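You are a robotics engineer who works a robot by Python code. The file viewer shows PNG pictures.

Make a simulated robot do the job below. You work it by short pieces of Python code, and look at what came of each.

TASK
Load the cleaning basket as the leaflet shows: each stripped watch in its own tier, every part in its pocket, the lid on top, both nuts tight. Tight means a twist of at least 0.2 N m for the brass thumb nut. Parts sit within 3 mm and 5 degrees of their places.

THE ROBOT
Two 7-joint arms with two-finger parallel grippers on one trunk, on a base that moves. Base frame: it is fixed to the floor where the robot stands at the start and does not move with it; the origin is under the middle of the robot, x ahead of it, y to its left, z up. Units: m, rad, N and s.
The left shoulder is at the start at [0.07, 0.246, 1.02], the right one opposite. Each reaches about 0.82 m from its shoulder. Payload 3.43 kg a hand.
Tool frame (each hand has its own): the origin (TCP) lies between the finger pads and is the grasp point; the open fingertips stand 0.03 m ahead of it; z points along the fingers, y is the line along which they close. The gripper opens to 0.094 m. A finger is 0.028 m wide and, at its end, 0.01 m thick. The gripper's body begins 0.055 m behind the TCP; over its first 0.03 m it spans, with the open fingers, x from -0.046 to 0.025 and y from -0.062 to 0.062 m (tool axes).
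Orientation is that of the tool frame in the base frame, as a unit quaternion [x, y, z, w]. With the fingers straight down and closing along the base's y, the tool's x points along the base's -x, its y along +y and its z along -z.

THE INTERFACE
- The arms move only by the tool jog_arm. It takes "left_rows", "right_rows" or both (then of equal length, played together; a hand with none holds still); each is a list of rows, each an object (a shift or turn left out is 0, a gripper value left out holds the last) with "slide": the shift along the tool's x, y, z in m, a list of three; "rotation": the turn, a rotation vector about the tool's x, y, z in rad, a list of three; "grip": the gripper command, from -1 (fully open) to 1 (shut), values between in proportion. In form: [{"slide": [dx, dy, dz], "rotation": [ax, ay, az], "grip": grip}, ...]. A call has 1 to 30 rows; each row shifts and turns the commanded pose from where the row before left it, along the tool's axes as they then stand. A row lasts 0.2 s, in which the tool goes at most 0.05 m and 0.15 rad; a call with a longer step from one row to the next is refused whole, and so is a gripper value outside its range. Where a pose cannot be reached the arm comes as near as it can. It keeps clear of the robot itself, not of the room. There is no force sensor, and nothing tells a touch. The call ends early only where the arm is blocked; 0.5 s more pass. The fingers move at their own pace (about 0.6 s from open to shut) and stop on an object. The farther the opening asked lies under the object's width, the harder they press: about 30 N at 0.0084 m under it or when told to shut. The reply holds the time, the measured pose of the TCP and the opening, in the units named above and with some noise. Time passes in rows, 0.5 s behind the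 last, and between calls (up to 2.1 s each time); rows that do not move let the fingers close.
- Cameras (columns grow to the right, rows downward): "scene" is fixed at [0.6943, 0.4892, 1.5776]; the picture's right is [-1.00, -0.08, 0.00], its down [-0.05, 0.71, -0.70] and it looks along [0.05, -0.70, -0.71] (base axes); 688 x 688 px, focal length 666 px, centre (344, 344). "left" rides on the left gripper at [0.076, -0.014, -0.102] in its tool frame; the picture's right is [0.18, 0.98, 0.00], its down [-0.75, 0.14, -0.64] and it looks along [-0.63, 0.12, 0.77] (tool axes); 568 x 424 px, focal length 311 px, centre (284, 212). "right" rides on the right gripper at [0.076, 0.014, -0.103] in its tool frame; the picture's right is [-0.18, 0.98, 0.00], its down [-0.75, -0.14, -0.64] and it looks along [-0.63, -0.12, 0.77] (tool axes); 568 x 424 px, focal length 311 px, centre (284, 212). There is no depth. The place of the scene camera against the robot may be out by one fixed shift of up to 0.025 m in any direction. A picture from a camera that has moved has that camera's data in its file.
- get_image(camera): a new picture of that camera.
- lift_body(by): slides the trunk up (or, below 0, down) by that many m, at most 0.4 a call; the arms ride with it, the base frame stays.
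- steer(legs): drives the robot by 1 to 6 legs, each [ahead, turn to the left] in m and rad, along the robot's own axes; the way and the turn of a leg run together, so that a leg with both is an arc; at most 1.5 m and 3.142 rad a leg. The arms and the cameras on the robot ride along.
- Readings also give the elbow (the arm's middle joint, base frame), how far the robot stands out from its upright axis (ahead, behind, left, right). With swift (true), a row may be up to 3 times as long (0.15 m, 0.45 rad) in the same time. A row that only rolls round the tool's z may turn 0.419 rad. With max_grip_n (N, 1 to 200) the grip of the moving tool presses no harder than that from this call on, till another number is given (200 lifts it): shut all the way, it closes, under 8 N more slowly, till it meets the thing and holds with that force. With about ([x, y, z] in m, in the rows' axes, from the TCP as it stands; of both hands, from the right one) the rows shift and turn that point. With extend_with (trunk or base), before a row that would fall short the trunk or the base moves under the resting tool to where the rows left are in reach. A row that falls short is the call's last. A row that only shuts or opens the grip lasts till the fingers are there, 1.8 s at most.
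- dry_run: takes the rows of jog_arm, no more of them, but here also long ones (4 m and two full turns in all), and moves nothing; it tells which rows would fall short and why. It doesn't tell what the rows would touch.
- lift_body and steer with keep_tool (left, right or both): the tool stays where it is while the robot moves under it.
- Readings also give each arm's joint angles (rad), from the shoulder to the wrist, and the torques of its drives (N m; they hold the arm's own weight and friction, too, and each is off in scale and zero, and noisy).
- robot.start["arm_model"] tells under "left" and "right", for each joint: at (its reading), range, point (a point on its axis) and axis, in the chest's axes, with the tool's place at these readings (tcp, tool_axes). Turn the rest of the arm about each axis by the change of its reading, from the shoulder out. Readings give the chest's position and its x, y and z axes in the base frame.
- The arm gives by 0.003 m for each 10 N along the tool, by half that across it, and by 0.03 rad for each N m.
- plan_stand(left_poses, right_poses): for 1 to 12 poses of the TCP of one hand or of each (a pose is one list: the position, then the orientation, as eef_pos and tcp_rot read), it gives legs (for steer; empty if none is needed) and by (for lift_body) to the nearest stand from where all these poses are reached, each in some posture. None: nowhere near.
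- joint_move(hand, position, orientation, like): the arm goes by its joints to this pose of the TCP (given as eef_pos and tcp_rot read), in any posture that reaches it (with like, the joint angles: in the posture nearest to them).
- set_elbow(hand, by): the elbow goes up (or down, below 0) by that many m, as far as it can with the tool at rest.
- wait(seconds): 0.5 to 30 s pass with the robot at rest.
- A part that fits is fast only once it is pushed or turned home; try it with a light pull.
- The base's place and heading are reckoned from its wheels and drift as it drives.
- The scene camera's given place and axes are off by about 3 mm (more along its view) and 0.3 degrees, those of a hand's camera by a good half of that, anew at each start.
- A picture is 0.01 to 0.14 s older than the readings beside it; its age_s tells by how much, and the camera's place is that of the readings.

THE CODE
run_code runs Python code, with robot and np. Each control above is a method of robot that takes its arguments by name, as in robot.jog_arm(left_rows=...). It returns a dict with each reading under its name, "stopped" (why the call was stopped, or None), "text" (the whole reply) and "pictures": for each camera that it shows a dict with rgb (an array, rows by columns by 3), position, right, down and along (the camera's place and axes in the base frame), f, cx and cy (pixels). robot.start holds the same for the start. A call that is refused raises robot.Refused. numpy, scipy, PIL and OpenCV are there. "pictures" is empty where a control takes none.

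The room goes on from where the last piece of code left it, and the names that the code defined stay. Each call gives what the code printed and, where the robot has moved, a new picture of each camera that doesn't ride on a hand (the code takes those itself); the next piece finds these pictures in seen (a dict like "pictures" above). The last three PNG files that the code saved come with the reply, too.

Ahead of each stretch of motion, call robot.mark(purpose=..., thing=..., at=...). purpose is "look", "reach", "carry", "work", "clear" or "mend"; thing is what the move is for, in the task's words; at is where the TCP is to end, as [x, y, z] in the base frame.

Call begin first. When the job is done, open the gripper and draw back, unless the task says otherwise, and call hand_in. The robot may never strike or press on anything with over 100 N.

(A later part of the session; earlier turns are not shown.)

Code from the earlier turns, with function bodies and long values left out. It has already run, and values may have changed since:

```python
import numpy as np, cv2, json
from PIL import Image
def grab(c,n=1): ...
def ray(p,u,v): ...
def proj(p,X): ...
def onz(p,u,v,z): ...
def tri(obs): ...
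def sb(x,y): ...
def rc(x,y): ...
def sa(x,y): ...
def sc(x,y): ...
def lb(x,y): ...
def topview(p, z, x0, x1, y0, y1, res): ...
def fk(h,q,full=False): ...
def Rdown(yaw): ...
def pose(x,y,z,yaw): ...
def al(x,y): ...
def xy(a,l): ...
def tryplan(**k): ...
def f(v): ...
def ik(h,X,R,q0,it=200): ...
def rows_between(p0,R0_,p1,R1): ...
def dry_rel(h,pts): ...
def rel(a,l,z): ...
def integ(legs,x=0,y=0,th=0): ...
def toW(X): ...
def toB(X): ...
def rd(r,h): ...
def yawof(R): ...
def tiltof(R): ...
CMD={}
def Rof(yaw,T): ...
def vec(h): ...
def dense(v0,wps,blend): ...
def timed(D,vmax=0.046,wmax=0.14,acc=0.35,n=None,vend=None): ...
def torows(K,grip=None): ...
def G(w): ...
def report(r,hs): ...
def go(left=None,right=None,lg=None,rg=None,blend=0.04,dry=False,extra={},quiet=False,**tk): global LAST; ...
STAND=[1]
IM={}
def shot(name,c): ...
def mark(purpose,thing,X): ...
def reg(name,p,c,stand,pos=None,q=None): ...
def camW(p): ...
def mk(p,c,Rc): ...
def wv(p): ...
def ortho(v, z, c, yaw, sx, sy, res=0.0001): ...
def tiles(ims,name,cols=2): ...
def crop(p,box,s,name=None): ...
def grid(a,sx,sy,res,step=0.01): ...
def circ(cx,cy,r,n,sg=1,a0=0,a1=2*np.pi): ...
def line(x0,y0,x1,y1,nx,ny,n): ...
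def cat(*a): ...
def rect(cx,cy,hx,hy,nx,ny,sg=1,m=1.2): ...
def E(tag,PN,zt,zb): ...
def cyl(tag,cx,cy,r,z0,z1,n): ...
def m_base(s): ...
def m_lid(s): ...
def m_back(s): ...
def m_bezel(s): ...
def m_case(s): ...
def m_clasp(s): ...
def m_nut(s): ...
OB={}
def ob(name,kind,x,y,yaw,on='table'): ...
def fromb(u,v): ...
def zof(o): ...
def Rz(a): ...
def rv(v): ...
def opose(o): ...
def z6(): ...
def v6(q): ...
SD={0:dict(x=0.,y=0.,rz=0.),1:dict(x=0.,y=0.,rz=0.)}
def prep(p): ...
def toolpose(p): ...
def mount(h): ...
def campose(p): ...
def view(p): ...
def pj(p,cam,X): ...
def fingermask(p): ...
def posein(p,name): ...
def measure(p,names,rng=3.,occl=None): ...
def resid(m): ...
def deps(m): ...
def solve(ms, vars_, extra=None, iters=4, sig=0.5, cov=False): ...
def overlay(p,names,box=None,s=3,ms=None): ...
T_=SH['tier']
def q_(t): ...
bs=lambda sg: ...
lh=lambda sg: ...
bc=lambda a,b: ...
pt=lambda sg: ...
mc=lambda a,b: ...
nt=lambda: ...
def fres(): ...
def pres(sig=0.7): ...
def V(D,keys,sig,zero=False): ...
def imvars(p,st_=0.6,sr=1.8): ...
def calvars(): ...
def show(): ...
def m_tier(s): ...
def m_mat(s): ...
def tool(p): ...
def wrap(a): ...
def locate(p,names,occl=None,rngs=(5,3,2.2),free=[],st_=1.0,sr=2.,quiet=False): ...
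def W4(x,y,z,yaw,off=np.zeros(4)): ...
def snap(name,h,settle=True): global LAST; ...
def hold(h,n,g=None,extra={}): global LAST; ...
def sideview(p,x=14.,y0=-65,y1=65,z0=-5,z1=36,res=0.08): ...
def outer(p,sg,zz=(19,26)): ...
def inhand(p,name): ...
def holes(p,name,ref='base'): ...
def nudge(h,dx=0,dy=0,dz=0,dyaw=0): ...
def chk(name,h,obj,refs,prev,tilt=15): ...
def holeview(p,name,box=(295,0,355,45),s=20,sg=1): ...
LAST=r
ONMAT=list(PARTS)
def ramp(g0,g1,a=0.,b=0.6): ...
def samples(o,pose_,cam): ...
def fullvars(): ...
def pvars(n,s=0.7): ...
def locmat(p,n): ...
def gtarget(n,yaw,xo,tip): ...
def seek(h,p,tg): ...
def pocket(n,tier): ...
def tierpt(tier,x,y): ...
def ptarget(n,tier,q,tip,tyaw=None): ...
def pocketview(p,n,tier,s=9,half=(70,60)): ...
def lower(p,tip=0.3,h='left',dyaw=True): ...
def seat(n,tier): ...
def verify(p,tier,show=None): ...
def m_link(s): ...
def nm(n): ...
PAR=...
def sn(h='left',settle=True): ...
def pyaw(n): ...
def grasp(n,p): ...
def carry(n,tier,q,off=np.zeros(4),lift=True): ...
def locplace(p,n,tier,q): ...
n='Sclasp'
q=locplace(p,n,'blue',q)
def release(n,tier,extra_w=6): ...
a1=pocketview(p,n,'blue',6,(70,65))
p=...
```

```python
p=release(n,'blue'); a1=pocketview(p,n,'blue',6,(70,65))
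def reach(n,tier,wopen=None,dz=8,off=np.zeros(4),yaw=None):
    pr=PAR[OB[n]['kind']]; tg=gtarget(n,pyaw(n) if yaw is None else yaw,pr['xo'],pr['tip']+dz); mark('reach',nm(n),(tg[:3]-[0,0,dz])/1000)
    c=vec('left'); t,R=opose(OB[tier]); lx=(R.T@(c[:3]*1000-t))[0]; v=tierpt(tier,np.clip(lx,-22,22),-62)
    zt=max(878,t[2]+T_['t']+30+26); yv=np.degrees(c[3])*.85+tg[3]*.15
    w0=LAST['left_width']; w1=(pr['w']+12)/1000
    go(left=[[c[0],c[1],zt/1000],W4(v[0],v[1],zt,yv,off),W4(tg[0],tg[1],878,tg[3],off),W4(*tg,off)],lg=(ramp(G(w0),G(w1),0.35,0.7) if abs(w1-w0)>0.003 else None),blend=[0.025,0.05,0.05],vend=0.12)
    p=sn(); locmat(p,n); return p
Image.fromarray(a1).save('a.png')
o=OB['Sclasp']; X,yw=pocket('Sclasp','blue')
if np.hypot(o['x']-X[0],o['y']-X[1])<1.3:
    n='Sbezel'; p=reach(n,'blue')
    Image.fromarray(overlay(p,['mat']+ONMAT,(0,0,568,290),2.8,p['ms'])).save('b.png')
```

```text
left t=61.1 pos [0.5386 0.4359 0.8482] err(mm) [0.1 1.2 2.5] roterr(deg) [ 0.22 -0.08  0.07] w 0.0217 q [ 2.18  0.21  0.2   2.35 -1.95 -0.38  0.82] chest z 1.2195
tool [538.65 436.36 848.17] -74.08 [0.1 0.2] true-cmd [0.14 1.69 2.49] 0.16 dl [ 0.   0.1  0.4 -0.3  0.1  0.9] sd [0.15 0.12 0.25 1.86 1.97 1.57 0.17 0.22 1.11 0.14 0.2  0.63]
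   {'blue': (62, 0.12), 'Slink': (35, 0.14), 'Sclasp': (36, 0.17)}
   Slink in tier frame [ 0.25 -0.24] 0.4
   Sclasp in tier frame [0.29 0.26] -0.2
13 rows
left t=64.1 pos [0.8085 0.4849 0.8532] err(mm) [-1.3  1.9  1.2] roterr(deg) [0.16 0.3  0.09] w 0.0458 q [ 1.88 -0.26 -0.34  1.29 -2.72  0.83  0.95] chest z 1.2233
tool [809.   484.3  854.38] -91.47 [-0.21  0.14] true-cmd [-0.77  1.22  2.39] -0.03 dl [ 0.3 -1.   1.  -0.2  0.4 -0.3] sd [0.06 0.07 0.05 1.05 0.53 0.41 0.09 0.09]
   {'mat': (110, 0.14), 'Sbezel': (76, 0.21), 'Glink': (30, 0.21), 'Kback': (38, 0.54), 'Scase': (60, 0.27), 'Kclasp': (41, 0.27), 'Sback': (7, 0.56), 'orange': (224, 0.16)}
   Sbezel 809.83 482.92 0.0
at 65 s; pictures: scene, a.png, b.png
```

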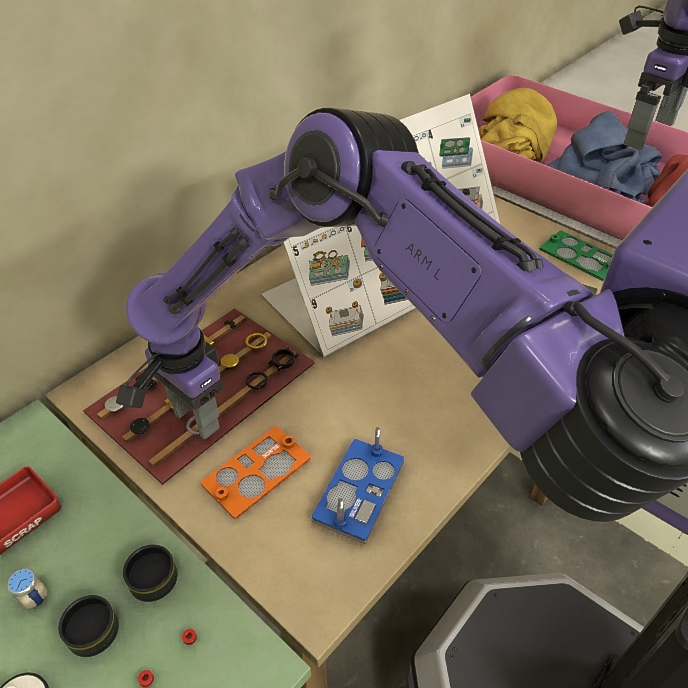

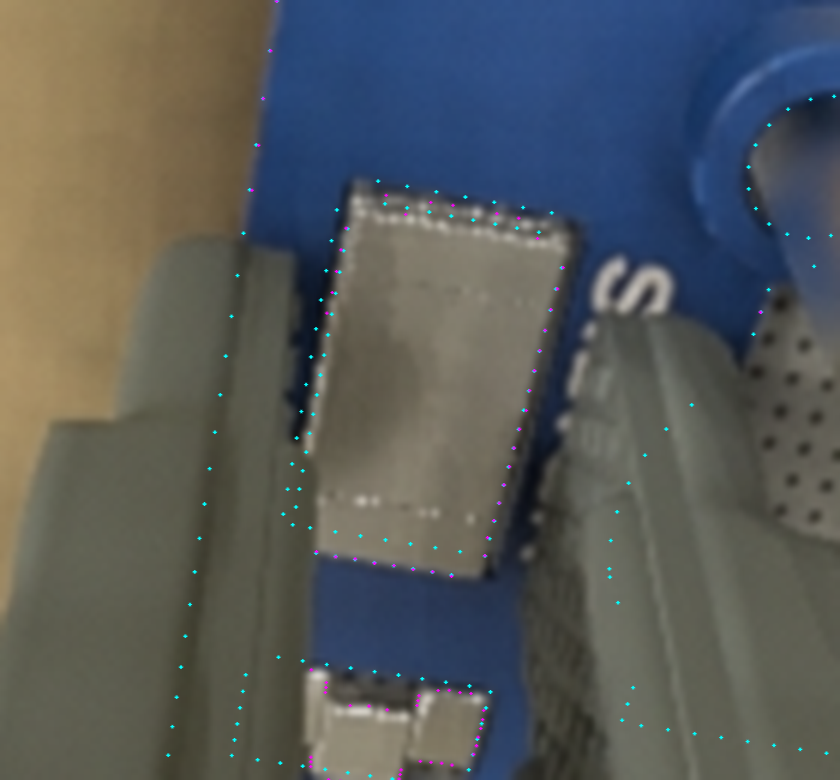

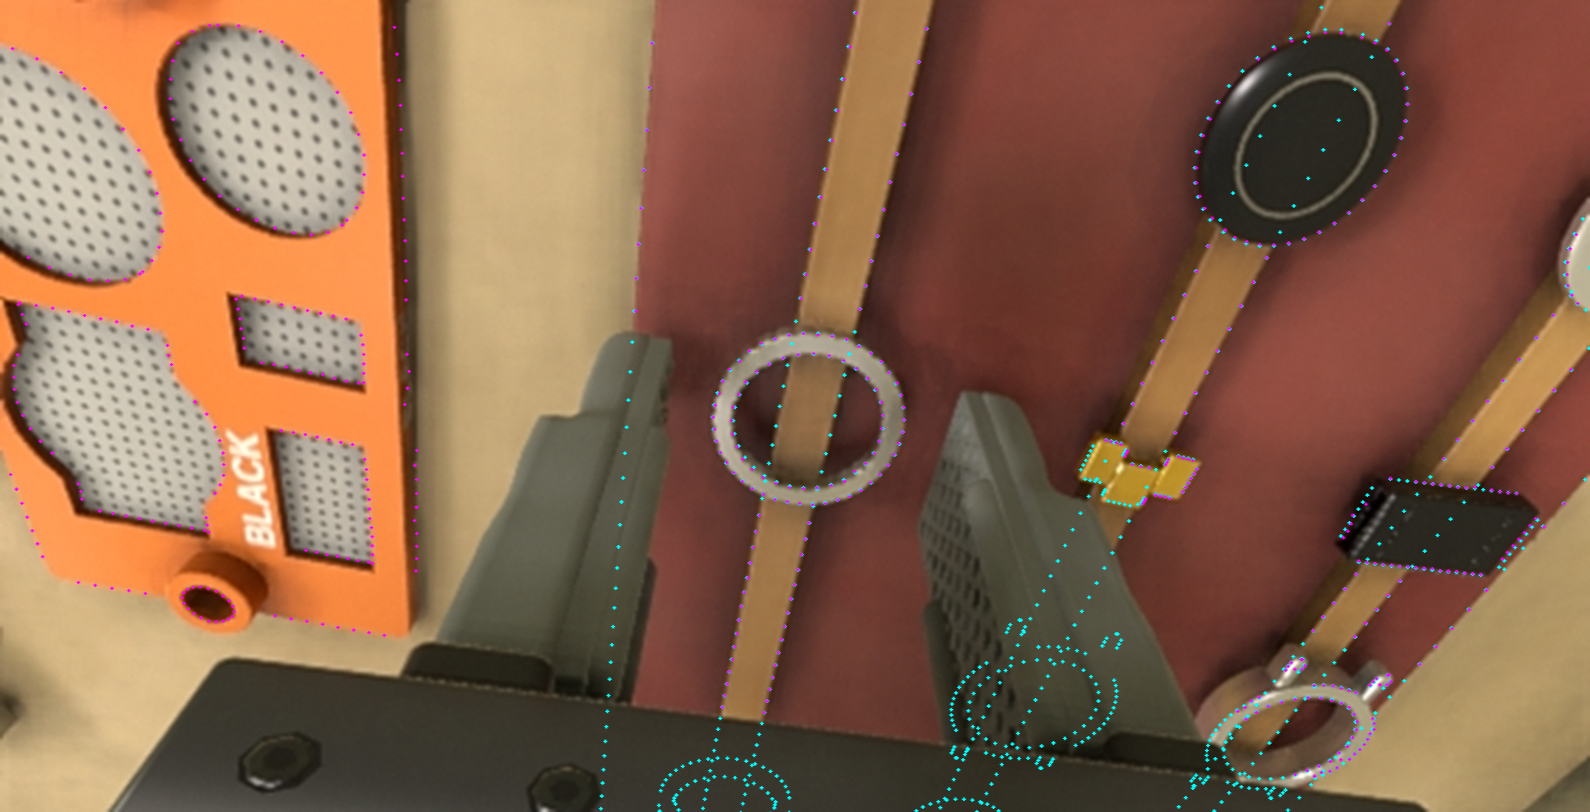

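```python
X,yw=pocket(n,'blue'); c=vec('left')
r=go(left=[[c[0],c[1],0.878],W4(X[0],X[1],878,yw-180),W4(X[0],X[1],847,yw-180)],dry=True)
OFFB=np.array([0.0005,0.0016,0.0018,0.])
if 'every row' in r['text']:
    pg,q=grasp(n,p)
    assert abs(LAST['left_width']*1000-PAR['bezel']['w'])<1.5
    ONMAT.remove(n); carry(n,'blue',q,OFFB)
    p=sn(); q=locplace(p,n,'blue',q)
    tiles([overlay(pg,[n],(220,80,360,210),6,pg['ms']),pocketview(p,n,'blue',6,(70,65))],'a.png')
```

```text
9 rows: every row is in reach
4 rows
left t=65.7 pos [0.8106 0.4836 0.8422] err(mm) [0.  1.9 0.6] roterr(deg) [ 0.16  0.3  -0.09] w 0.0458 q [ 1.84 -0.25 -0.35  1.26 -2.72  0.83  0.96] chest z 1.2233
left t=66.6 pos [0.8106 0.483  0.8419] err(mm) [-0.   1.3  0.3] roterr(deg) [-0.1   0.05 -0.09] w 0.0336 q [ 1.84 -0.25 -0.35  1.26 -2.71  0.82  0.96] chest z 1.2233
tool [810.75 482.98 842.74] -91.44 [-0.09  0.02] true-cmd [0.15 1.28 1.15] -0.04 dl [ 0.2 -0.4  0.5  1.6 -0.2  0.7] sd [0.05 0.06 0.05 1.06 0.54 0.43 0.1  0.09]
   {'mat': (103, 0.18), 'Sbezel': (64, 0.27), 'Glink': (48, 0.23), 'Kback': (39, 0.65), 'Scase': (53, 0.19), 'Kclasp': (43, 0.37), 'orange': (184, 0.19)}
   Sbezel 810.64 482.32 0.0
   inhand {'x': -0.67, 'y': -0.04, 'z': 29.96, 'yaw': -88.56, 'rx': 0.0, 'ry': 0.0}
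12 rows
left t=69.4 pos [0.5886 0.3981 0.8509] err(mm) [-0.2  2.2  0.8] roterr(deg) [ 0.    0.   -0.13] w 0.0332 q [ 2.25 -0.26  0.15  2.18 -2.37  0.07  1.33] chest z 1.2211
tool [587.96 398.34 850.93] -74.47 [0.09 0.04] true-cmd [-0.83  2.44  0.85] -0.11 dl [-0.2  0.1 -0.2 -0.4 -0.1  0.5] sd [0.1  0.14 0.18 1.81 1.91 1.35 0.09 0.12]
   {'blue': (105, 0.15), 'Sbezel': (62, 0.33)}
   inhand {'x': -0.77, 'y': -0.11, 'z': 29.96, 'yaw': -88.56} part-pocket [-1.37  0.73  5.1 ] yaw 0.0 tips over tier 5.05
at 70 s; pictures: scene, a.png
```

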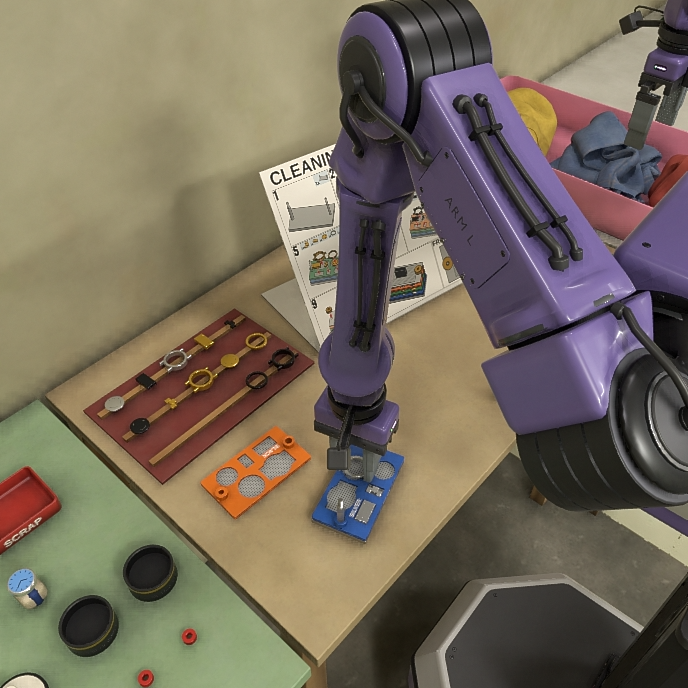

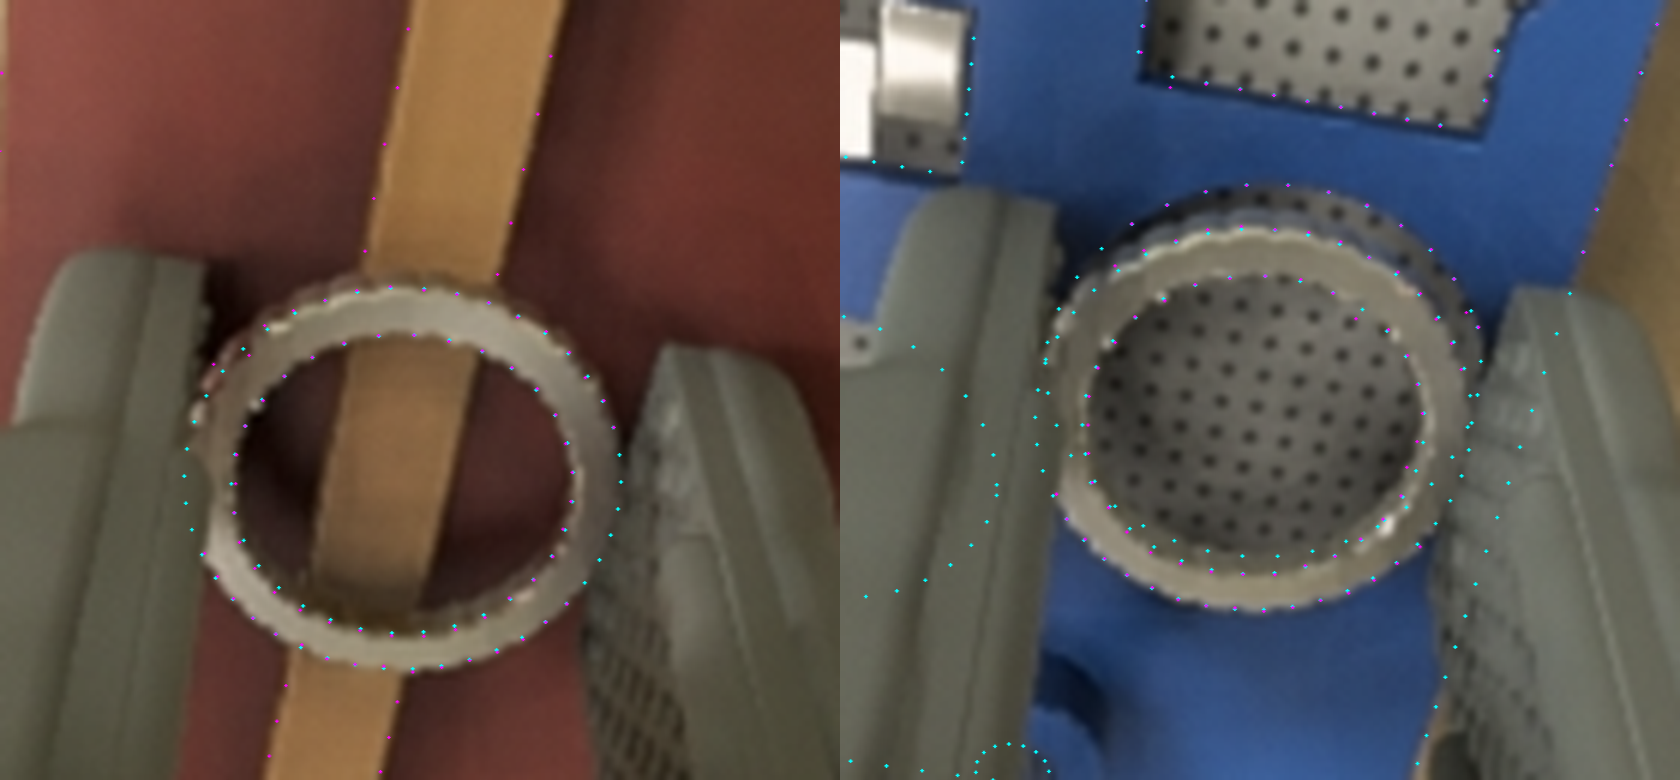

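```python
def settle_in(n,tier,p,q,tol=0.45):
    rel=PAR[OB[n]['kind']]['rel']; zin=q['z']-30     # part bottom below the nominal tips
    first=max(rel,zin+0.7)
    lower(p,first); p=sn(); q=locplace(p,n,tier,q)
    for it in range(3):
        e=p['e']; bad=np.hypot(*e[:2])>tol
        if not bad and e[2]<max(rel+0.9,zin-0.2 if zin>2.2 else 0): break
        if bad: go(left=[nudge('left',-0.85*e[0],-0.85*e[1],(first-e[2])*0.7 if np.hypot(*e[:2])>0.8 else (rel-e[2]),-e[3]*0.7)],acc=0.04)
        else: go(left=[nudge('left',-0.5*e[0],-0.5*e[1],rel-e[2])],acc=0.04)
        p=sn(); q=locplace(p,n,tier,q)
    return p,q
p,q=settle_in(n,'blue',p,q); a1=pocketview(p,n,'blue',6,(70,65))
if np.hypot(*p['e'][:2])<0.55:
    p=release(n,'blue'); tiles([a1,pocketview(p,n,'blue',6,(70,65))],'a.png')
else: Image.fromarray(a1).save('a.png')
```

```text
3 rows
left t=70.7 pos [0.5894 0.3981 0.847 ] err(mm) [-0.7  2.9  0.5] roterr(deg) [ 0.07 -0.15 -0.13] w 0.0332 q [ 2.24 -0.26  0.15  2.17 -2.36  0.07  1.33] chest z 1.2211
tool [589.79 397.59 847.52] -74.46 [0.07 0.03] true-cmd [-0.37  2.41  0.99] -0.1 dl [ 0.2 -0.4  0.2 -0.3 -0.2  0.4] sd [0.09 0.13 0.17 1.79 1.89 1.29 0.09 0.11]
   {'blue': (105, 0.12), 'Sbezel': (62, 0.24)}
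   inhand {'x': -0.76, 'y': -0.12, 'z': 29.96, 'yaw': -88.56} part-pocket [ 0.44 -0.01  1.68] yaw 0.0 tips over tier 1.64
left t=72.3 pos [0.5889 0.3968 0.8473] err(mm) [-1.2  1.7  0.8] roterr(deg) [ 0.    0.   -0.13] w 0.0396 q [ 2.24 -0.27  0.15  2.17 -2.36  0.07  1.33] chest z 1.221
tool [589.85 397.32 847.41] -74.46 [0.04 0.05] true-cmd [-0.31  2.15  0.88] -0.1 dl [ 0.4 -0.1 -0.1 -0.1  0.2  0.5] sd [0.1  0.13 0.16 1.79 1.88 1.29 0.11 0.14 0.68 0.15 0.15 0.88 0.11 0.13]
   {'blue': (89, 0.12), 'Slink': (48, 0.29), 'Sclasp': (24, 0.11), 'Sbezel': (74, 0.26)}
   Slink in tier frame [ 0.34 -0.43] 0.6
   Sclasp in tier frame [0.58 0.46] 0.2
   Sbezel in tier frame [ 0.05 -0.29] 0.0
at 72 s; pictures: scene, a.png
```

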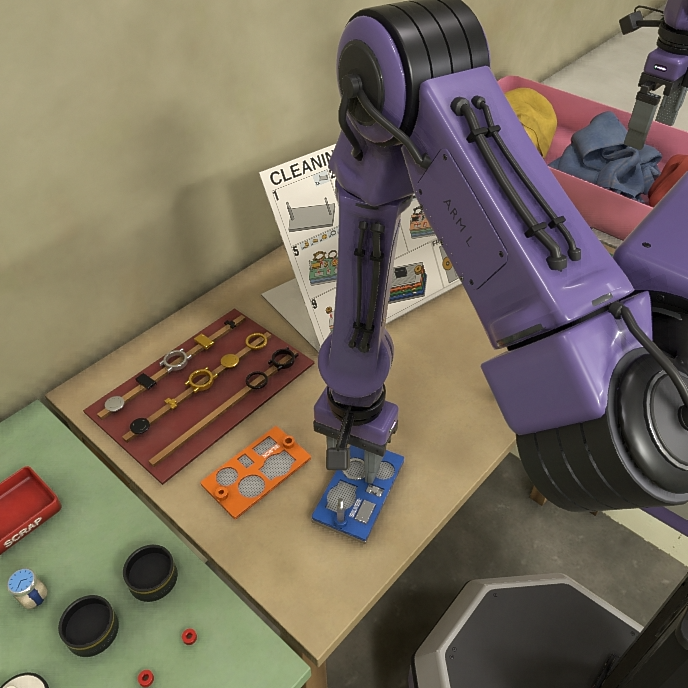

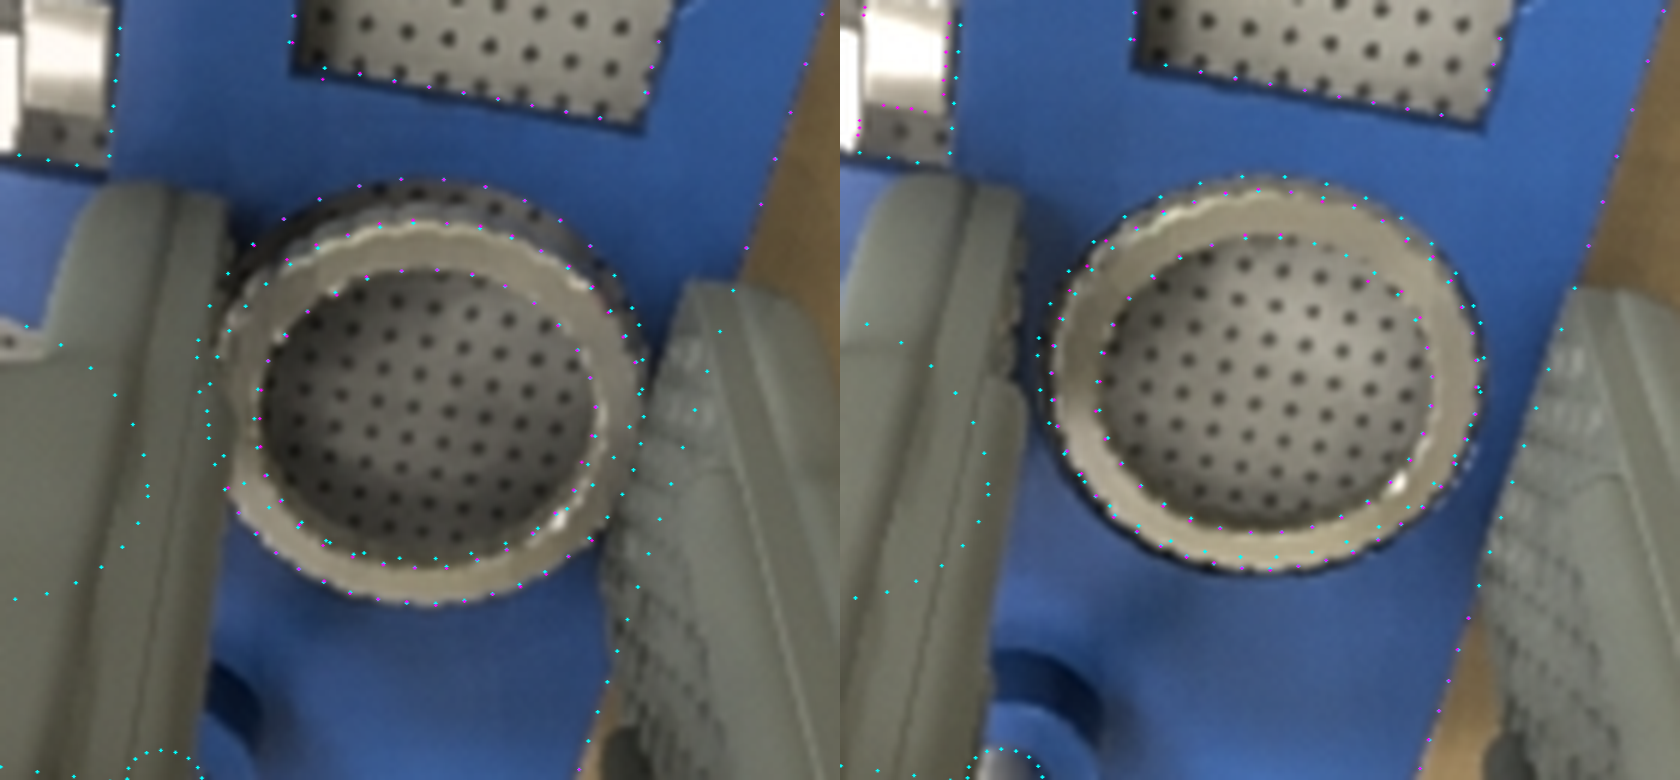

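```python
def lift(by):
    global LAST
    r=robot.lift_body(by=by); LAST=r
    for h in CMD: CMD[h]['p'][2]+=by
    report(r,['left']); print(r['trunk travel left (down, up)'])
def drive(dist,turn=0.):
    global LAST
    r0=LAST; r=robot.steer(legs=[[dist,turn]]); LAST=r
    a,b=np.array(r0['robot x, y, heading']),np.array(r['robot x, y, heading']); print('odo',a,b,r['stopped'])
    dth=b[2]-a[2]; pa,pb=toW([a[0],a[1],0]),toW([b[0],b[1],0])
    for h in CMD: CMD[h]['p']=Rz(dth)@(CMD[h]['p']-pa)+pb; CMD[h]['yaw']+=dth
    SD[STAND[0]+1]=dict(SD[STAND[0]]); STAND[0]+=1; report(r,['left','right'])
def fold(p):
    # move the picture's planar correction into the stand's
    t,R=toolpose(p); s=SD[p['stand']]; s['rz']+=p['dl']['rz']; p['dl'].update(x=0.,y=0.,rz=0.)
    t2,_=toolpose(p); s['x']+=(t-t2)[0]; s['y']+=(t-t2)[1]; print('stand',{k:round(v,2) for k,v in s.items()})
def standoff():
    s=SD[STAND[0]]; return np.array([s['x']/1000,s['y']/1000,0,s['rz']/1000])
lift(0.035)
n='Sback'; pr=PAR['back']; tg=gtarget(n,pyaw(n),pr['xo'],pr['tip']+8); mark('reach',nm(n),(tg[:3]-[0,0,8])/1000)
drive(0.07)
OFFM=np.array([-0.0003,0.001,0.001,0.])
wps=[W4(tg[0],tg[1],878,tg[3],OFFM),W4(*tg,OFFM)]
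X,yw=pocket(n,'blue')
r=go(left=wps+[W4(tg[0],tg[1],842,tg[3],OFFM),W4(tg[0],tg[1],878,tg[3],OFFM),W4(X[0],X[1],875,yw-180),W4(X[0],X[1],846,yw-180)],dry=True,blend=0.003)
if 'every row' in r['text']:
    go(left=wps,blend=0.05,vend=0.12)
    p=sn(); locate(p,['mat']+ONMAT,rngs=(8,5,3),st_=4,sr=4); fold(p); locmat(p,n)
    Image.fromarray(overlay(p,['mat']+ONMAT,(0,0,568,290),2.8,p['ms'])).save('a.png')
```

```text
left t=73.5 pos [0.5895 0.3958 0.8812] err(mm) [-0.6  0.6 -0.3] roterr(deg) [ 0.11 -0.04 -0.13] w 0.0396 q [ 2.24 -0.27  0.15  2.17 -2.38  0.07  1.35] chest z 1.2542
[-0.835, 0.005]
odo [ 0.3246  0.0489 -0.629 ] [ 0.3868  0.0065 -0.62  ] None
left t=74.9 pos [0.6628 0.3975 0.8817] err(mm) [-1.1 -2.8  0.2] roterr(deg) [ 0.15  0.07 -0.58] w 0.0396 q [ 2.25 -0.27  0.15  2.17 -2.38  0.08  1.35] chest z 1.2541
right t=74.9 pos [ 0.6047 -0.2512  1.124 ] err(mm) [-4.9 -5.8 -1. ] roterr(deg) [-0.03  0.11 -0.36] w 0.0938 q [ 2.15  2.05  1.34  2.23  0.51  2.56 -0.76] chest z 1.2541
21 rows: every row is in reach
13 rows
left t=77.9 pos [0.9327 0.532  0.8523] err(mm) [-2.9 -7.9  1.8] roterr(deg) [-0.15 -0.05 -0.58] w 0.0396 q [ 1.56 -0.18 -0.65  0.81 -2.6   1.1   0.84] chest z 1.2521
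tool [931.63 533.39 852.15] -91.95 [ 0.13 -0.17] true-cmd [-3.92 -6.5   1.66] -0.51 dl [-0.9  0.9 -0.1 -0.5 -0.5  0.9] sd [0.1  0.12 0.17 2.13 1.57 1.03]
   {'mat': (136, 0.22), 'Glink': (16, 0.19), 'Kback': (37, 0.34), 'Kclasp': (45, 0.11), 'Sback': (40, 0.17)}
stand {'x': np.float64(-0.83), 'y': np.float64(0.59), 'rz': 0.86}
tool [931.6  533.37 852.13] -91.94 [ 0.13 -0.16] true-cmd [-3.96 -6.52  1.64] -0.51 dl [-0.  -0.  -0.1 -0.2 -0.6  0. ] sd [0.1  0.11 0.15 1.64 1.31 0.98 0.12 0.13]
   {'mat': (136, 0.22), 'Glink': (16, 0.18), 'Kback': (32, 0.25), 'Kclasp': (44, 0.1), 'Sback': (40, 0.13)}
   Sback 935.04 536.85 0.0
at 78 s; pictures: scene, a.png
```

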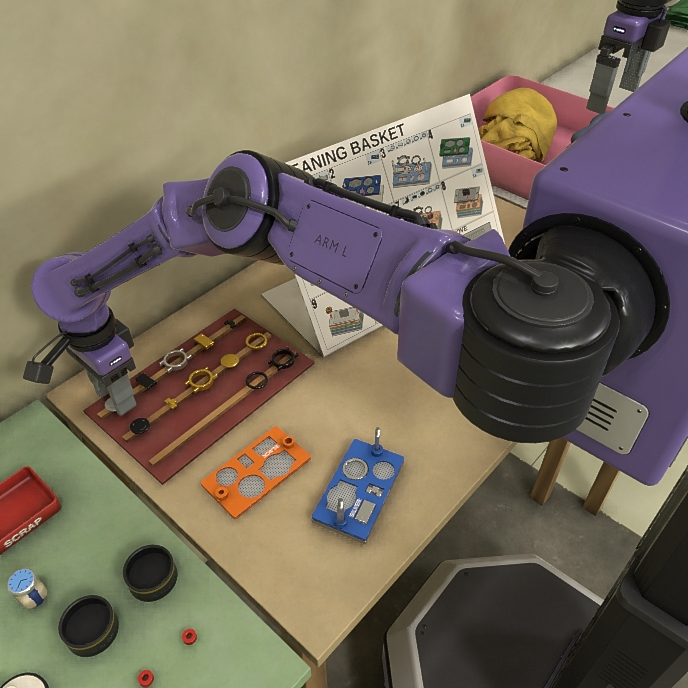

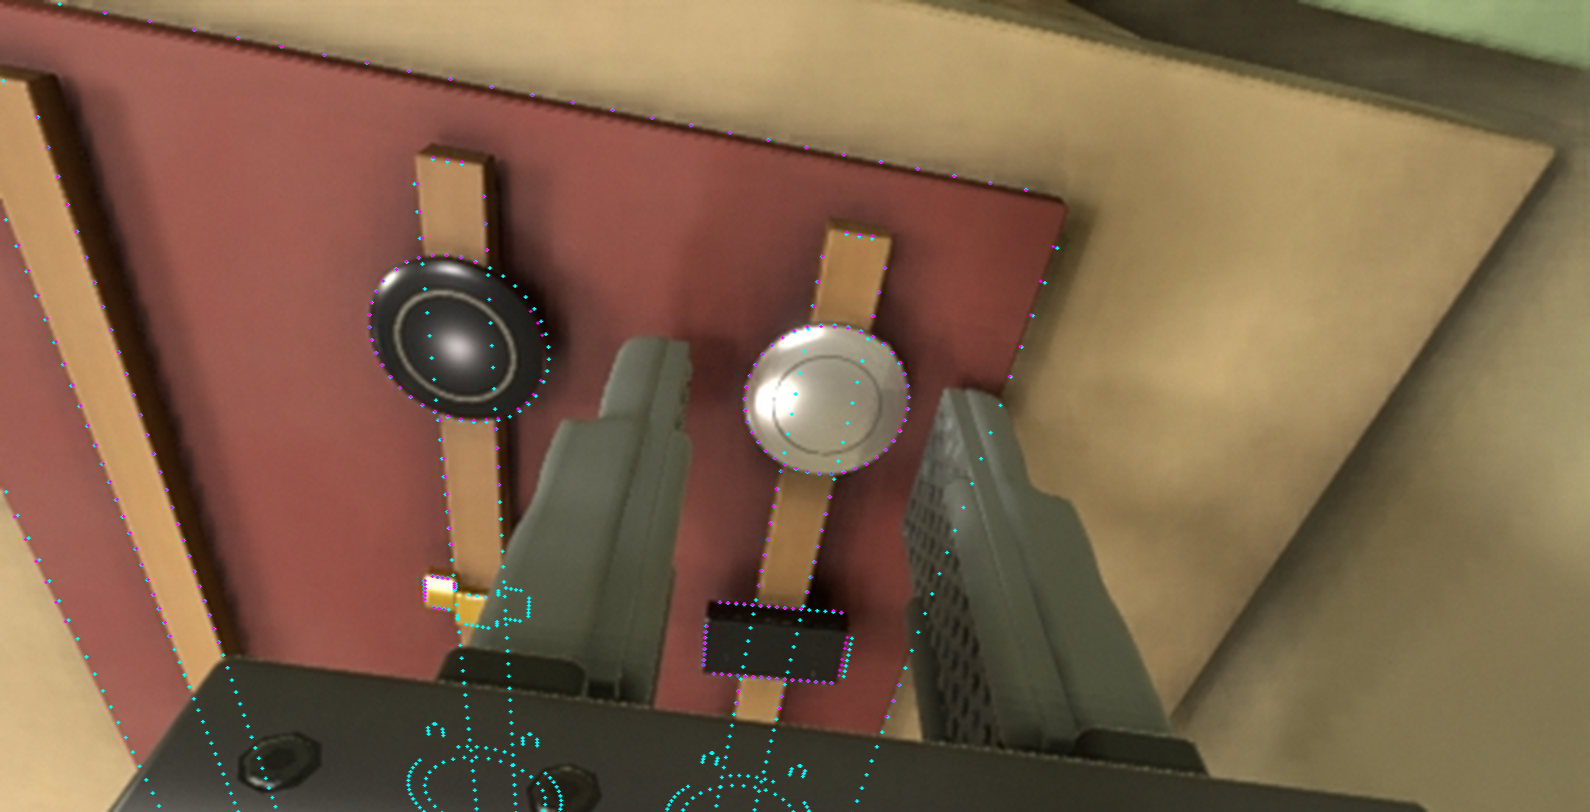

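```python
pa,pb=toW([0.3246,0.0489,0]),toW([0.3868,0.0065,0]); dth=0.0015
for h in CMD:
    old=Rz(-0.009)@(CMD[h]['p']-pb)+pa
    CMD[h]['p']=Rz(dth)@(old-np.array([0.56,0.07,0]))+np.array([0.56+0.0743,0.07+0.0011,0]); CMD[h]['yaw']+=dth-0.009
report(LAST,['left','right']); p['cmd']=vec('left')
def drive(dist,turn=0.):
    global LAST
    r0=LAST; r=robot.steer(legs=[[dist,turn]]); LAST=r
    A=np.array([toW(r0[k]) for k in('left_eef_pos','right_eef_pos','chest position')]); B=np.array([toW(r[k]) for k in('left_eef_pos','right_eef_pos','chest position')])
    hd=lambda r:np.arctan2(r['chest axes'][0][1],r['chest axes'][0][0]); dth=hd(r)-hd(r0); pa,pb=A.mean(0),B.mean(0); pb[2]=pa[2]
    print('drove',(pb-pa).round(4),round(dth,4),r['stopped'],'chest',B[2])
    for h in CMD: CMD[h]['p']=Rz(dth)@(CMD[h]['p']-pa)+pb; CMD[h]['yaw']+=dth
    SD[STAND[0]+1]=dict(SD[STAND[0]]); STAND[0]+=1; report(r,['left','right'])
PAR['back']['tip']=0.4
pg,q=grasp(n,p)
assert abs(LAST['left_width']*1000-PAR['back']['w'])<1.5
ONMAT.remove(n); carry(n,'blue',q,OFFB+standoff())
p=sn(); q=locplace(p,n,'blue',q)
tiles([overlay(pg,[n],(220,80,360,210),6,pg['ms']),pocketview(p,n,'blue',6,(70,65))],'a.png')
```

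```text
left t=78.4 pos [0.9328 0.5324 0.8521] err(mm) [-3.9 -1.5  1.6] roterr(deg) [-0.16 -0.05 -0.15] w 0.0396 q [ 1.55 -0.17 -0.65  0.81 -2.6   1.1   0.84] chest z 1.2521
right t=78.4 pos [ 0.5999 -0.2512  1.1269] err(mm) [-4.8 -2.3  1.9] roterr(deg) [ 0.03 -0.11  0.07] w 0.0938 q [ 2.15  2.05  1.35  2.23  0.51  2.57 -0.76] chest z 1.2521
4 rows
left t=79.7 pos [0.9357 0.5406 0.8432] err(mm) [-4.5 -0.7  1.7] roterr(deg) [-0.15 -0.05 -0.24] w 0.0396 q [ 1.48 -0.15 -0.72  0.72 -2.54  1.14  0.84] chest z 1.2536
left t=80.8 pos [0.9364 0.5404 0.8443] err(mm) [-3.8 -0.9  2.8] roterr(deg) [-0.15 -0.05 -0.24] w 0.0271 q [ 1.48 -0.15 -0.73  0.72 -2.54  1.14  0.84] chest z 1.2536
tool [935.62 541.14 843.92] -91.45 [ 0.03 -0.1 ] true-cmd [-4.58 -0.16  2.37] -0.09 dl [ 0.1 -1.  -0.1 -0.2  0.2  0.9] sd [0.1  0.11 0.19 1.69 1.48 1.04 0.21 0.15]
   {'mat': (111, 0.18), 'Glink': (43, 0.29), 'Kback': (31, 0.28), 'Kclasp': (14, 0.36), 'Sback': (26, 0.21)}
   Sback 935.66 536.35 0.0
   inhand {'x': -4.73, 'y': 0.15, 'z': 31.14, 'yaw': -88.55, 'rx': 0.0, 'ry': 0.0}
16 rows
left t=84.5 pos [0.5533 0.3776 0.8509] err(mm) [-4.8  1.4  0.9] roterr(deg) [-0.15 -0.07 -0.34] w 0.0271 q [ 1.98  0.05  0.37  2.36 -2.18 -0.58  1.34] chest z 1.2555
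tool [552.91 377.42 851.53] -74.62 [ 0.13 -0.15] true-cmd [-5.18  1.25  1.55] -0.22 dl [ 0.3 -0.3  0.4 -0.4 -0.4  0.7] sd [0.15 0.14 0.21 1.75 1.92 1.56 0.11 0.18]
   {'blue': (88, 0.12), 'Sback': (26, 0.16)}
   inhand {'x': -4.76, 'y': 0.08, 'z': 31.14, 'yaw': -88.55} part-pocket [-4.71 -1.03  4.52] yaw 0.0 tips over tier 5.65
at 85 s; pictures: scene, a.png
```

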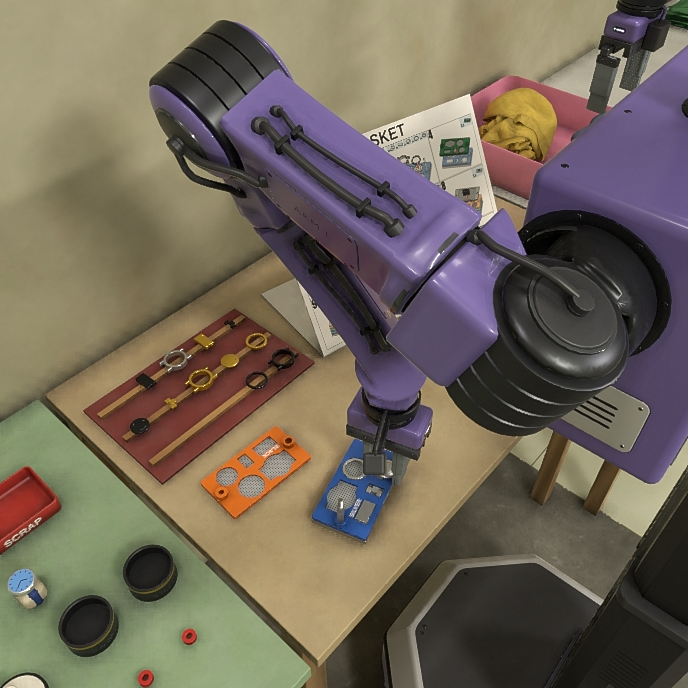

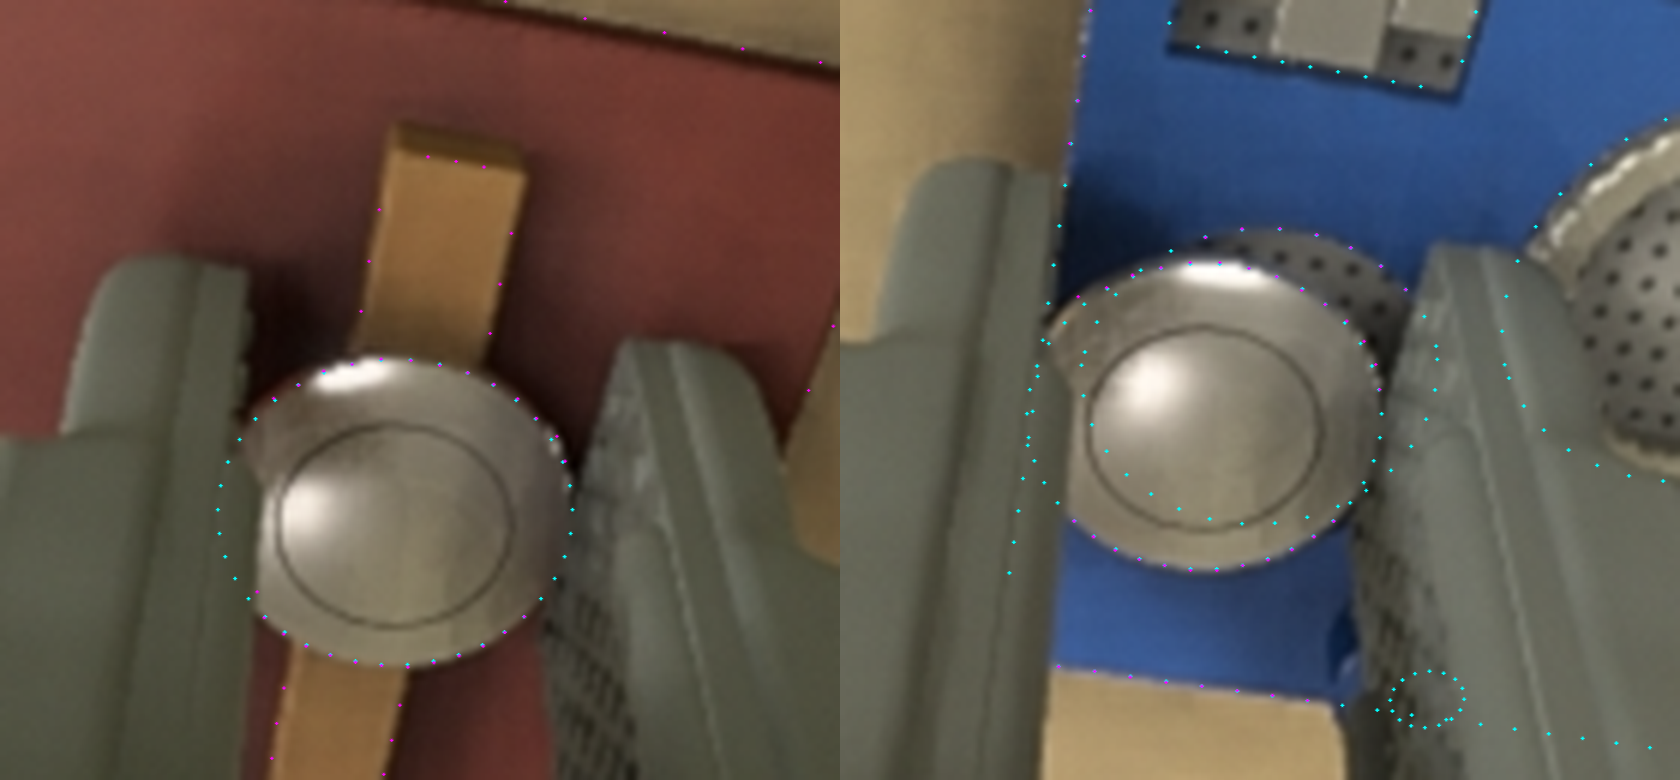

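```python
for h in CMD: CMD[h]['p'][0]-=0.0043
_src=None
def drive(dist,turn=0.):
    global LAST
    r0=LAST; r=robot.steer(legs=[[dist,turn]]); stp=r['stopped']; r=robot.wait(seconds=0.5); LAST=r
    A=np.array([toW(r0[k]) for k in('left_eef_pos','right_eef_pos','chest position')]); B=np.array([toW(r[k]) for k in('left_eef_pos','right_eef_pos','chest position')])
    hd=lambda r:np.arctan2(r['chest axes'][0][1],r['chest axes'][0][0]); dth=hd(r)-hd(r0); pa,pb=A.mean(0),B.mean(0); pb[2]=pa[2]
    print('drove',(pb-pa).round(4),round(dth,4),stp,'chest',B[2])
    for h in CMD: CMD[h]['p']=Rz(dth)@(CMD[h]['p']-pa)+pb; CMD[h]['yaw']+=dth
    SD[STAND[0]+1]=dict(SD[STAND[0]]); STAND[0]+=1; report(r,['left','right'])
p,q=settle_in(n,'blue',p,q); a1=pocketview(p,n,'blue',6,(70,65))
if np.hypot(*p['e'][:2])<0.55:
    p=release(n,'blue'); tiles([a1,pocketview(p,n,'blue',6,(70,65))],'a.png')
else: Image.fromarray(a1).save('a.png')
```

```text
4 rows
left t=86.0 pos [0.5582 0.3776 0.8469] err(mm) [-0.3  0.4  0.7] roterr(deg) [-0.15 -0.07 -0.34] w 0.0271 q [ 1.97  0.05  0.36  2.35 -2.18 -0.56  1.32] chest z 1.2554
tool [557.53 379.56 847.81] -74.61 [ 0.1  -0.11] true-cmd [-0.97  2.35  1.64] -0.21 dl [ 1.   0.7  0.  -0.2 -0.3  0.4] sd [0.14 0.14 0.21 1.79 1.94 1.62 0.1  0.16]
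   {'blue': (74, 0.09), 'Sback': (26, 0.08)}
   inhand {'x': -4.72, 'y': 0.04, 'z': 31.14, 'yaw': -88.55} part-pocket [-0.16  1.15  0.8 ] yaw 0.0 tips over tier 1.93
2 rows
left t=87.2 pos [0.5585 0.3787 0.8485] err(mm) [-0.2  2.5  2.4] roterr(deg) [-0.15 -0.07 -0.34] w 0.0271 q [ 1.97  0.05  0.36  2.34 -2.18 -0.56  1.32] chest z 1.2554
tool [558.27 378.74 847.77] -74.62 [ 0.13 -0.16] true-cmd [-0.37  2.51  1.66] -0.22 dl [ 1.  -0.6 -0.4 -0.3 -0.3  0.3] sd [0.13 0.14 0.2  1.77 1.93 1.57 0.11 0.16]
   {'blue': (81, 0.12), 'Sback': (26, 0.12)}
   inhand {'x': -4.77, 'y': 0.03, 'z': 31.14, 'yaw': -88.55} part-pocket [0.59 0.26 0.76] yaw 0.0 tips over tier 1.89
2 rows
left t=88.3 pos [0.5573 0.378  0.8454] err(mm) [-0.9  2.  -0.2] roterr(deg) [-0.15 -0.07 -0.34] w 0.0271 q [ 1.96  0.05  0.36  2.34 -2.18 -0.57  1.33] chest z 1.2554
tool [556.64 378.32 847.24] -74.64 [ 0.16 -0.1 ] true-cmd [-1.5   2.31  1.62] -0.24 dl [ 0.2 -0.6  0.9 -0.4 -0.2  0.5] sd [0.14 0.15 0.21 1.76 1.93 1.6  0.11 0.16]
   {'blue': (78, 0.17), 'Sback': (26, 0.15)}
   inhand {'x': -4.74, 'y': 0.03, 'z': 31.14, 'yaw': -88.55} part-pocket [-1.03 -0.09  0.23] yaw 0.0 tips over tier 1.36
2 rows
left t=89.6 pos [0.5592 0.3769 0.8472] err(mm) [0.2 0.8 1.2] roterr(deg) [-0.15 -0.07 -0.34] w 0.0271 q [ 1.97  0.05  0.36  2.34 -2.17 -0.56  1.32] chest z 1.2553
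tool [558.58 377.97 847.86] -74.59 [ 0.12 -0.1 ] true-cmd [-0.43  1.88  1.9 ] -0.18 dl [ 0.3 -0.2  0.3 -0.5 -0.2  0.7] sd [0.14 0.14 0.2  1.78 1.93 1.6  0.11 0.17]
   {'blue': (80, 0.12), 'Sback': (26, 0.14)}
   inhand {'x': -4.77, 'y': 0.04, 'z': 31.14, 'yaw': -88.55} part-pocket [ 0.92 -0.48  0.85] yaw 0.0 tips over tier 1.98
at 90 s; pictures: scene, a.png
```

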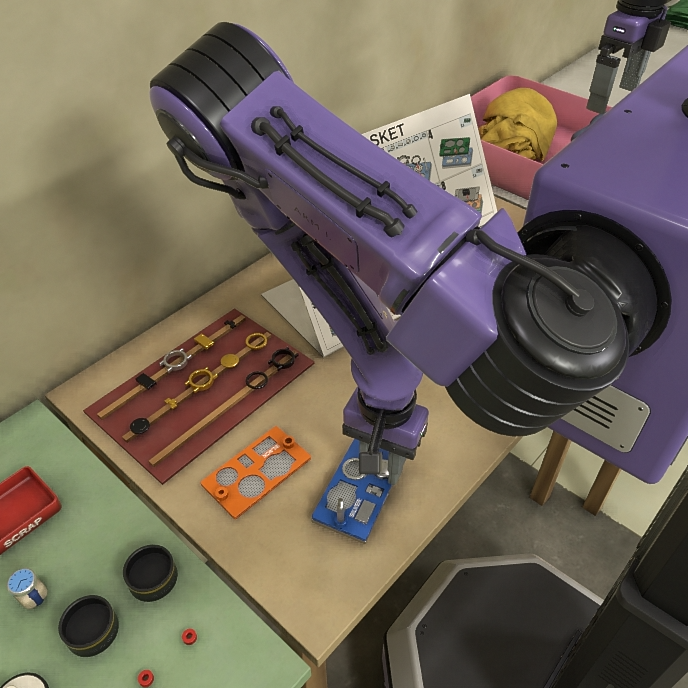

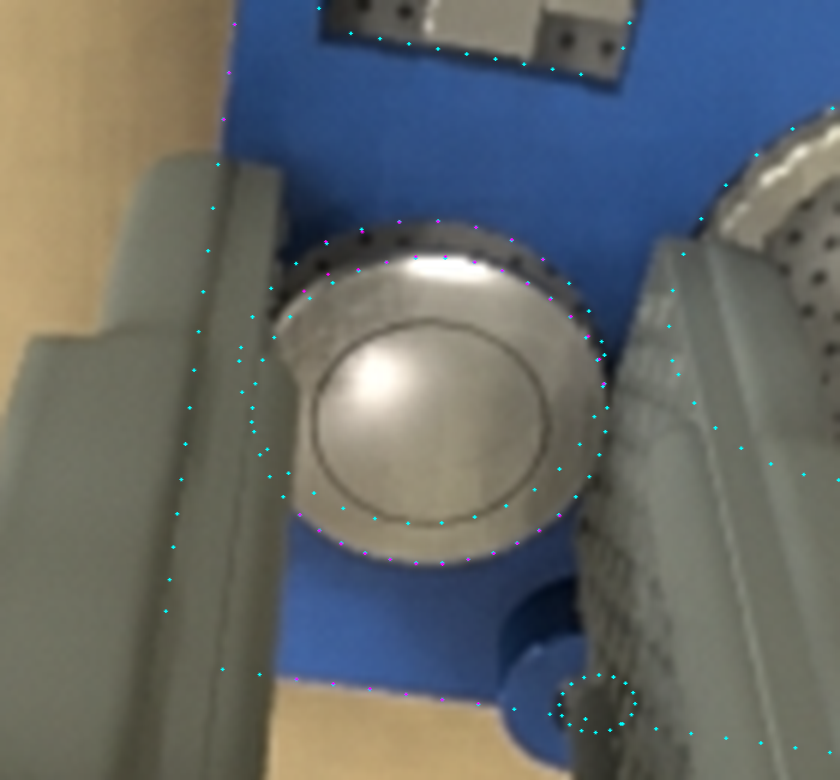

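```python
go(left=[nudge('left',-0.12,0.4,-0.25)],acc=0.04)
p=sn(); q=locplace(p,n,'blue',q); a1=pocketview(p,n,'blue',6,(70,65))
if np.hypot(*p['e'][:2])<0.7:
    p=release(n,'blue'); tiles([a1,pocketview(p,n,'blue',6,(70,65))],'a.png')
else: Image.fromarray(a1).save('a.png')
```

```text
2 rows
left t=90.6 pos [0.5593 0.3769 0.8469] err(mm) [0.4 0.4 1.2] roterr(deg) [-0.15 -0.07 -0.34] w 0.0271 q [ 1.97  0.05  0.36  2.34 -2.17 -0.56  1.32] chest z 1.2554
tool [558.57 377.97 847.86] -74.59 [ 0.13 -0.1 ] true-cmd [-0.33  1.48  2.15] -0.18 dl [ 0.3 -0.3  0.3 -0.5 -0.3  0.7] sd [0.14 0.14 0.2  1.78 1.93 1.6  0.11 0.17]
   {'blue': (80, 0.1), 'Sback': (26, 0.15)}
   inhand {'x': -4.77, 'y': 0.04, 'z': 31.14, 'yaw': -88.55} part-pocket [ 0.91 -0.48  0.85] yaw 0.0 tips over tier 1.98
at 91 s; pictures: scene, a.png
```

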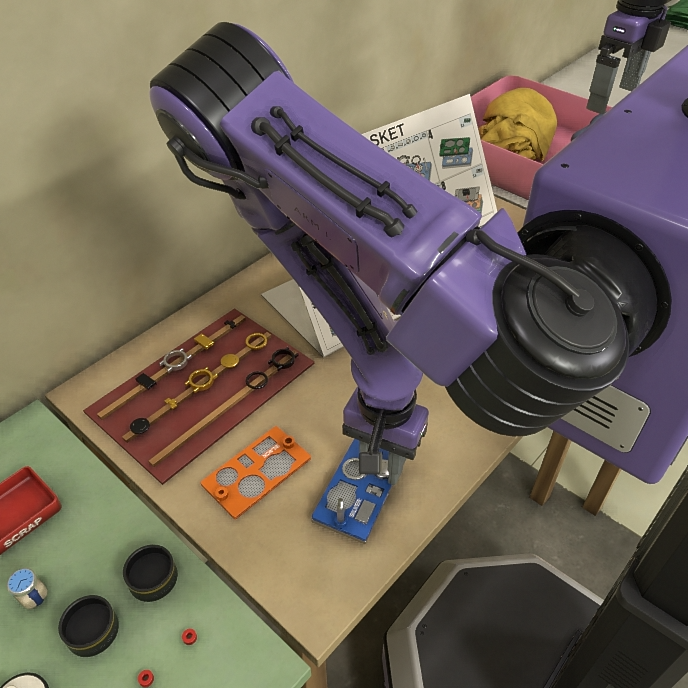

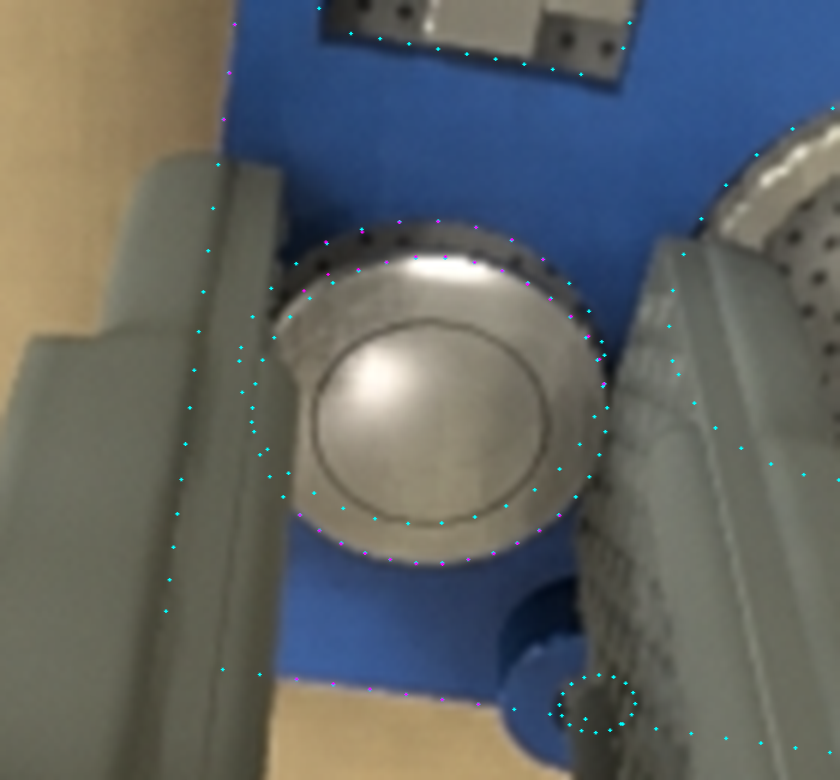

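```python
go(left=[nudge('left',0.05,0.0,-0.6)],acc=0.04)
p=sn(); q=locplace(p,n,'blue',q); a1=pocketview(p,n,'blue',6,(70,65))
if np.hypot(*p['e'][:2])<0.8:
    p=release(n,'blue'); tiles([a1,pocketview(p,n,'blue',6,(70,65))],'a.png')
else: Image.fromarray(a1).save('a.png')
```

```text
2 rows
left t=91.6 pos [0.5594 0.3766 0.8463] err(mm) [0.4 0.2 1.2] roterr(deg) [-0.15 -0.07 -0.34] w 0.0271 q [ 1.97  0.05  0.36  2.34 -2.17 -0.56  1.32] chest z 1.2554
tool [558.59 377.87 847.23] -74.63 [ 0.12 -0.1 ] true-cmd [-0.36  1.38  2.12] -0.23 dl [ 0.4  0.1  0.8 -0.2 -0.3  0.4] sd [0.14 0.14 0.2  1.78 1.93 1.59 0.11 0.17]
   {'blue': (81, 0.13), 'Sback': (26, 0.14)}
   inhand {'x': -4.77, 'y': 0.04, 'z': 31.14, 'yaw': -88.55} part-pocket [ 0.92 -0.57  0.22] yaw 0.0 tips over tier 1.35
at 92 s; pictures: scene, a.png
```

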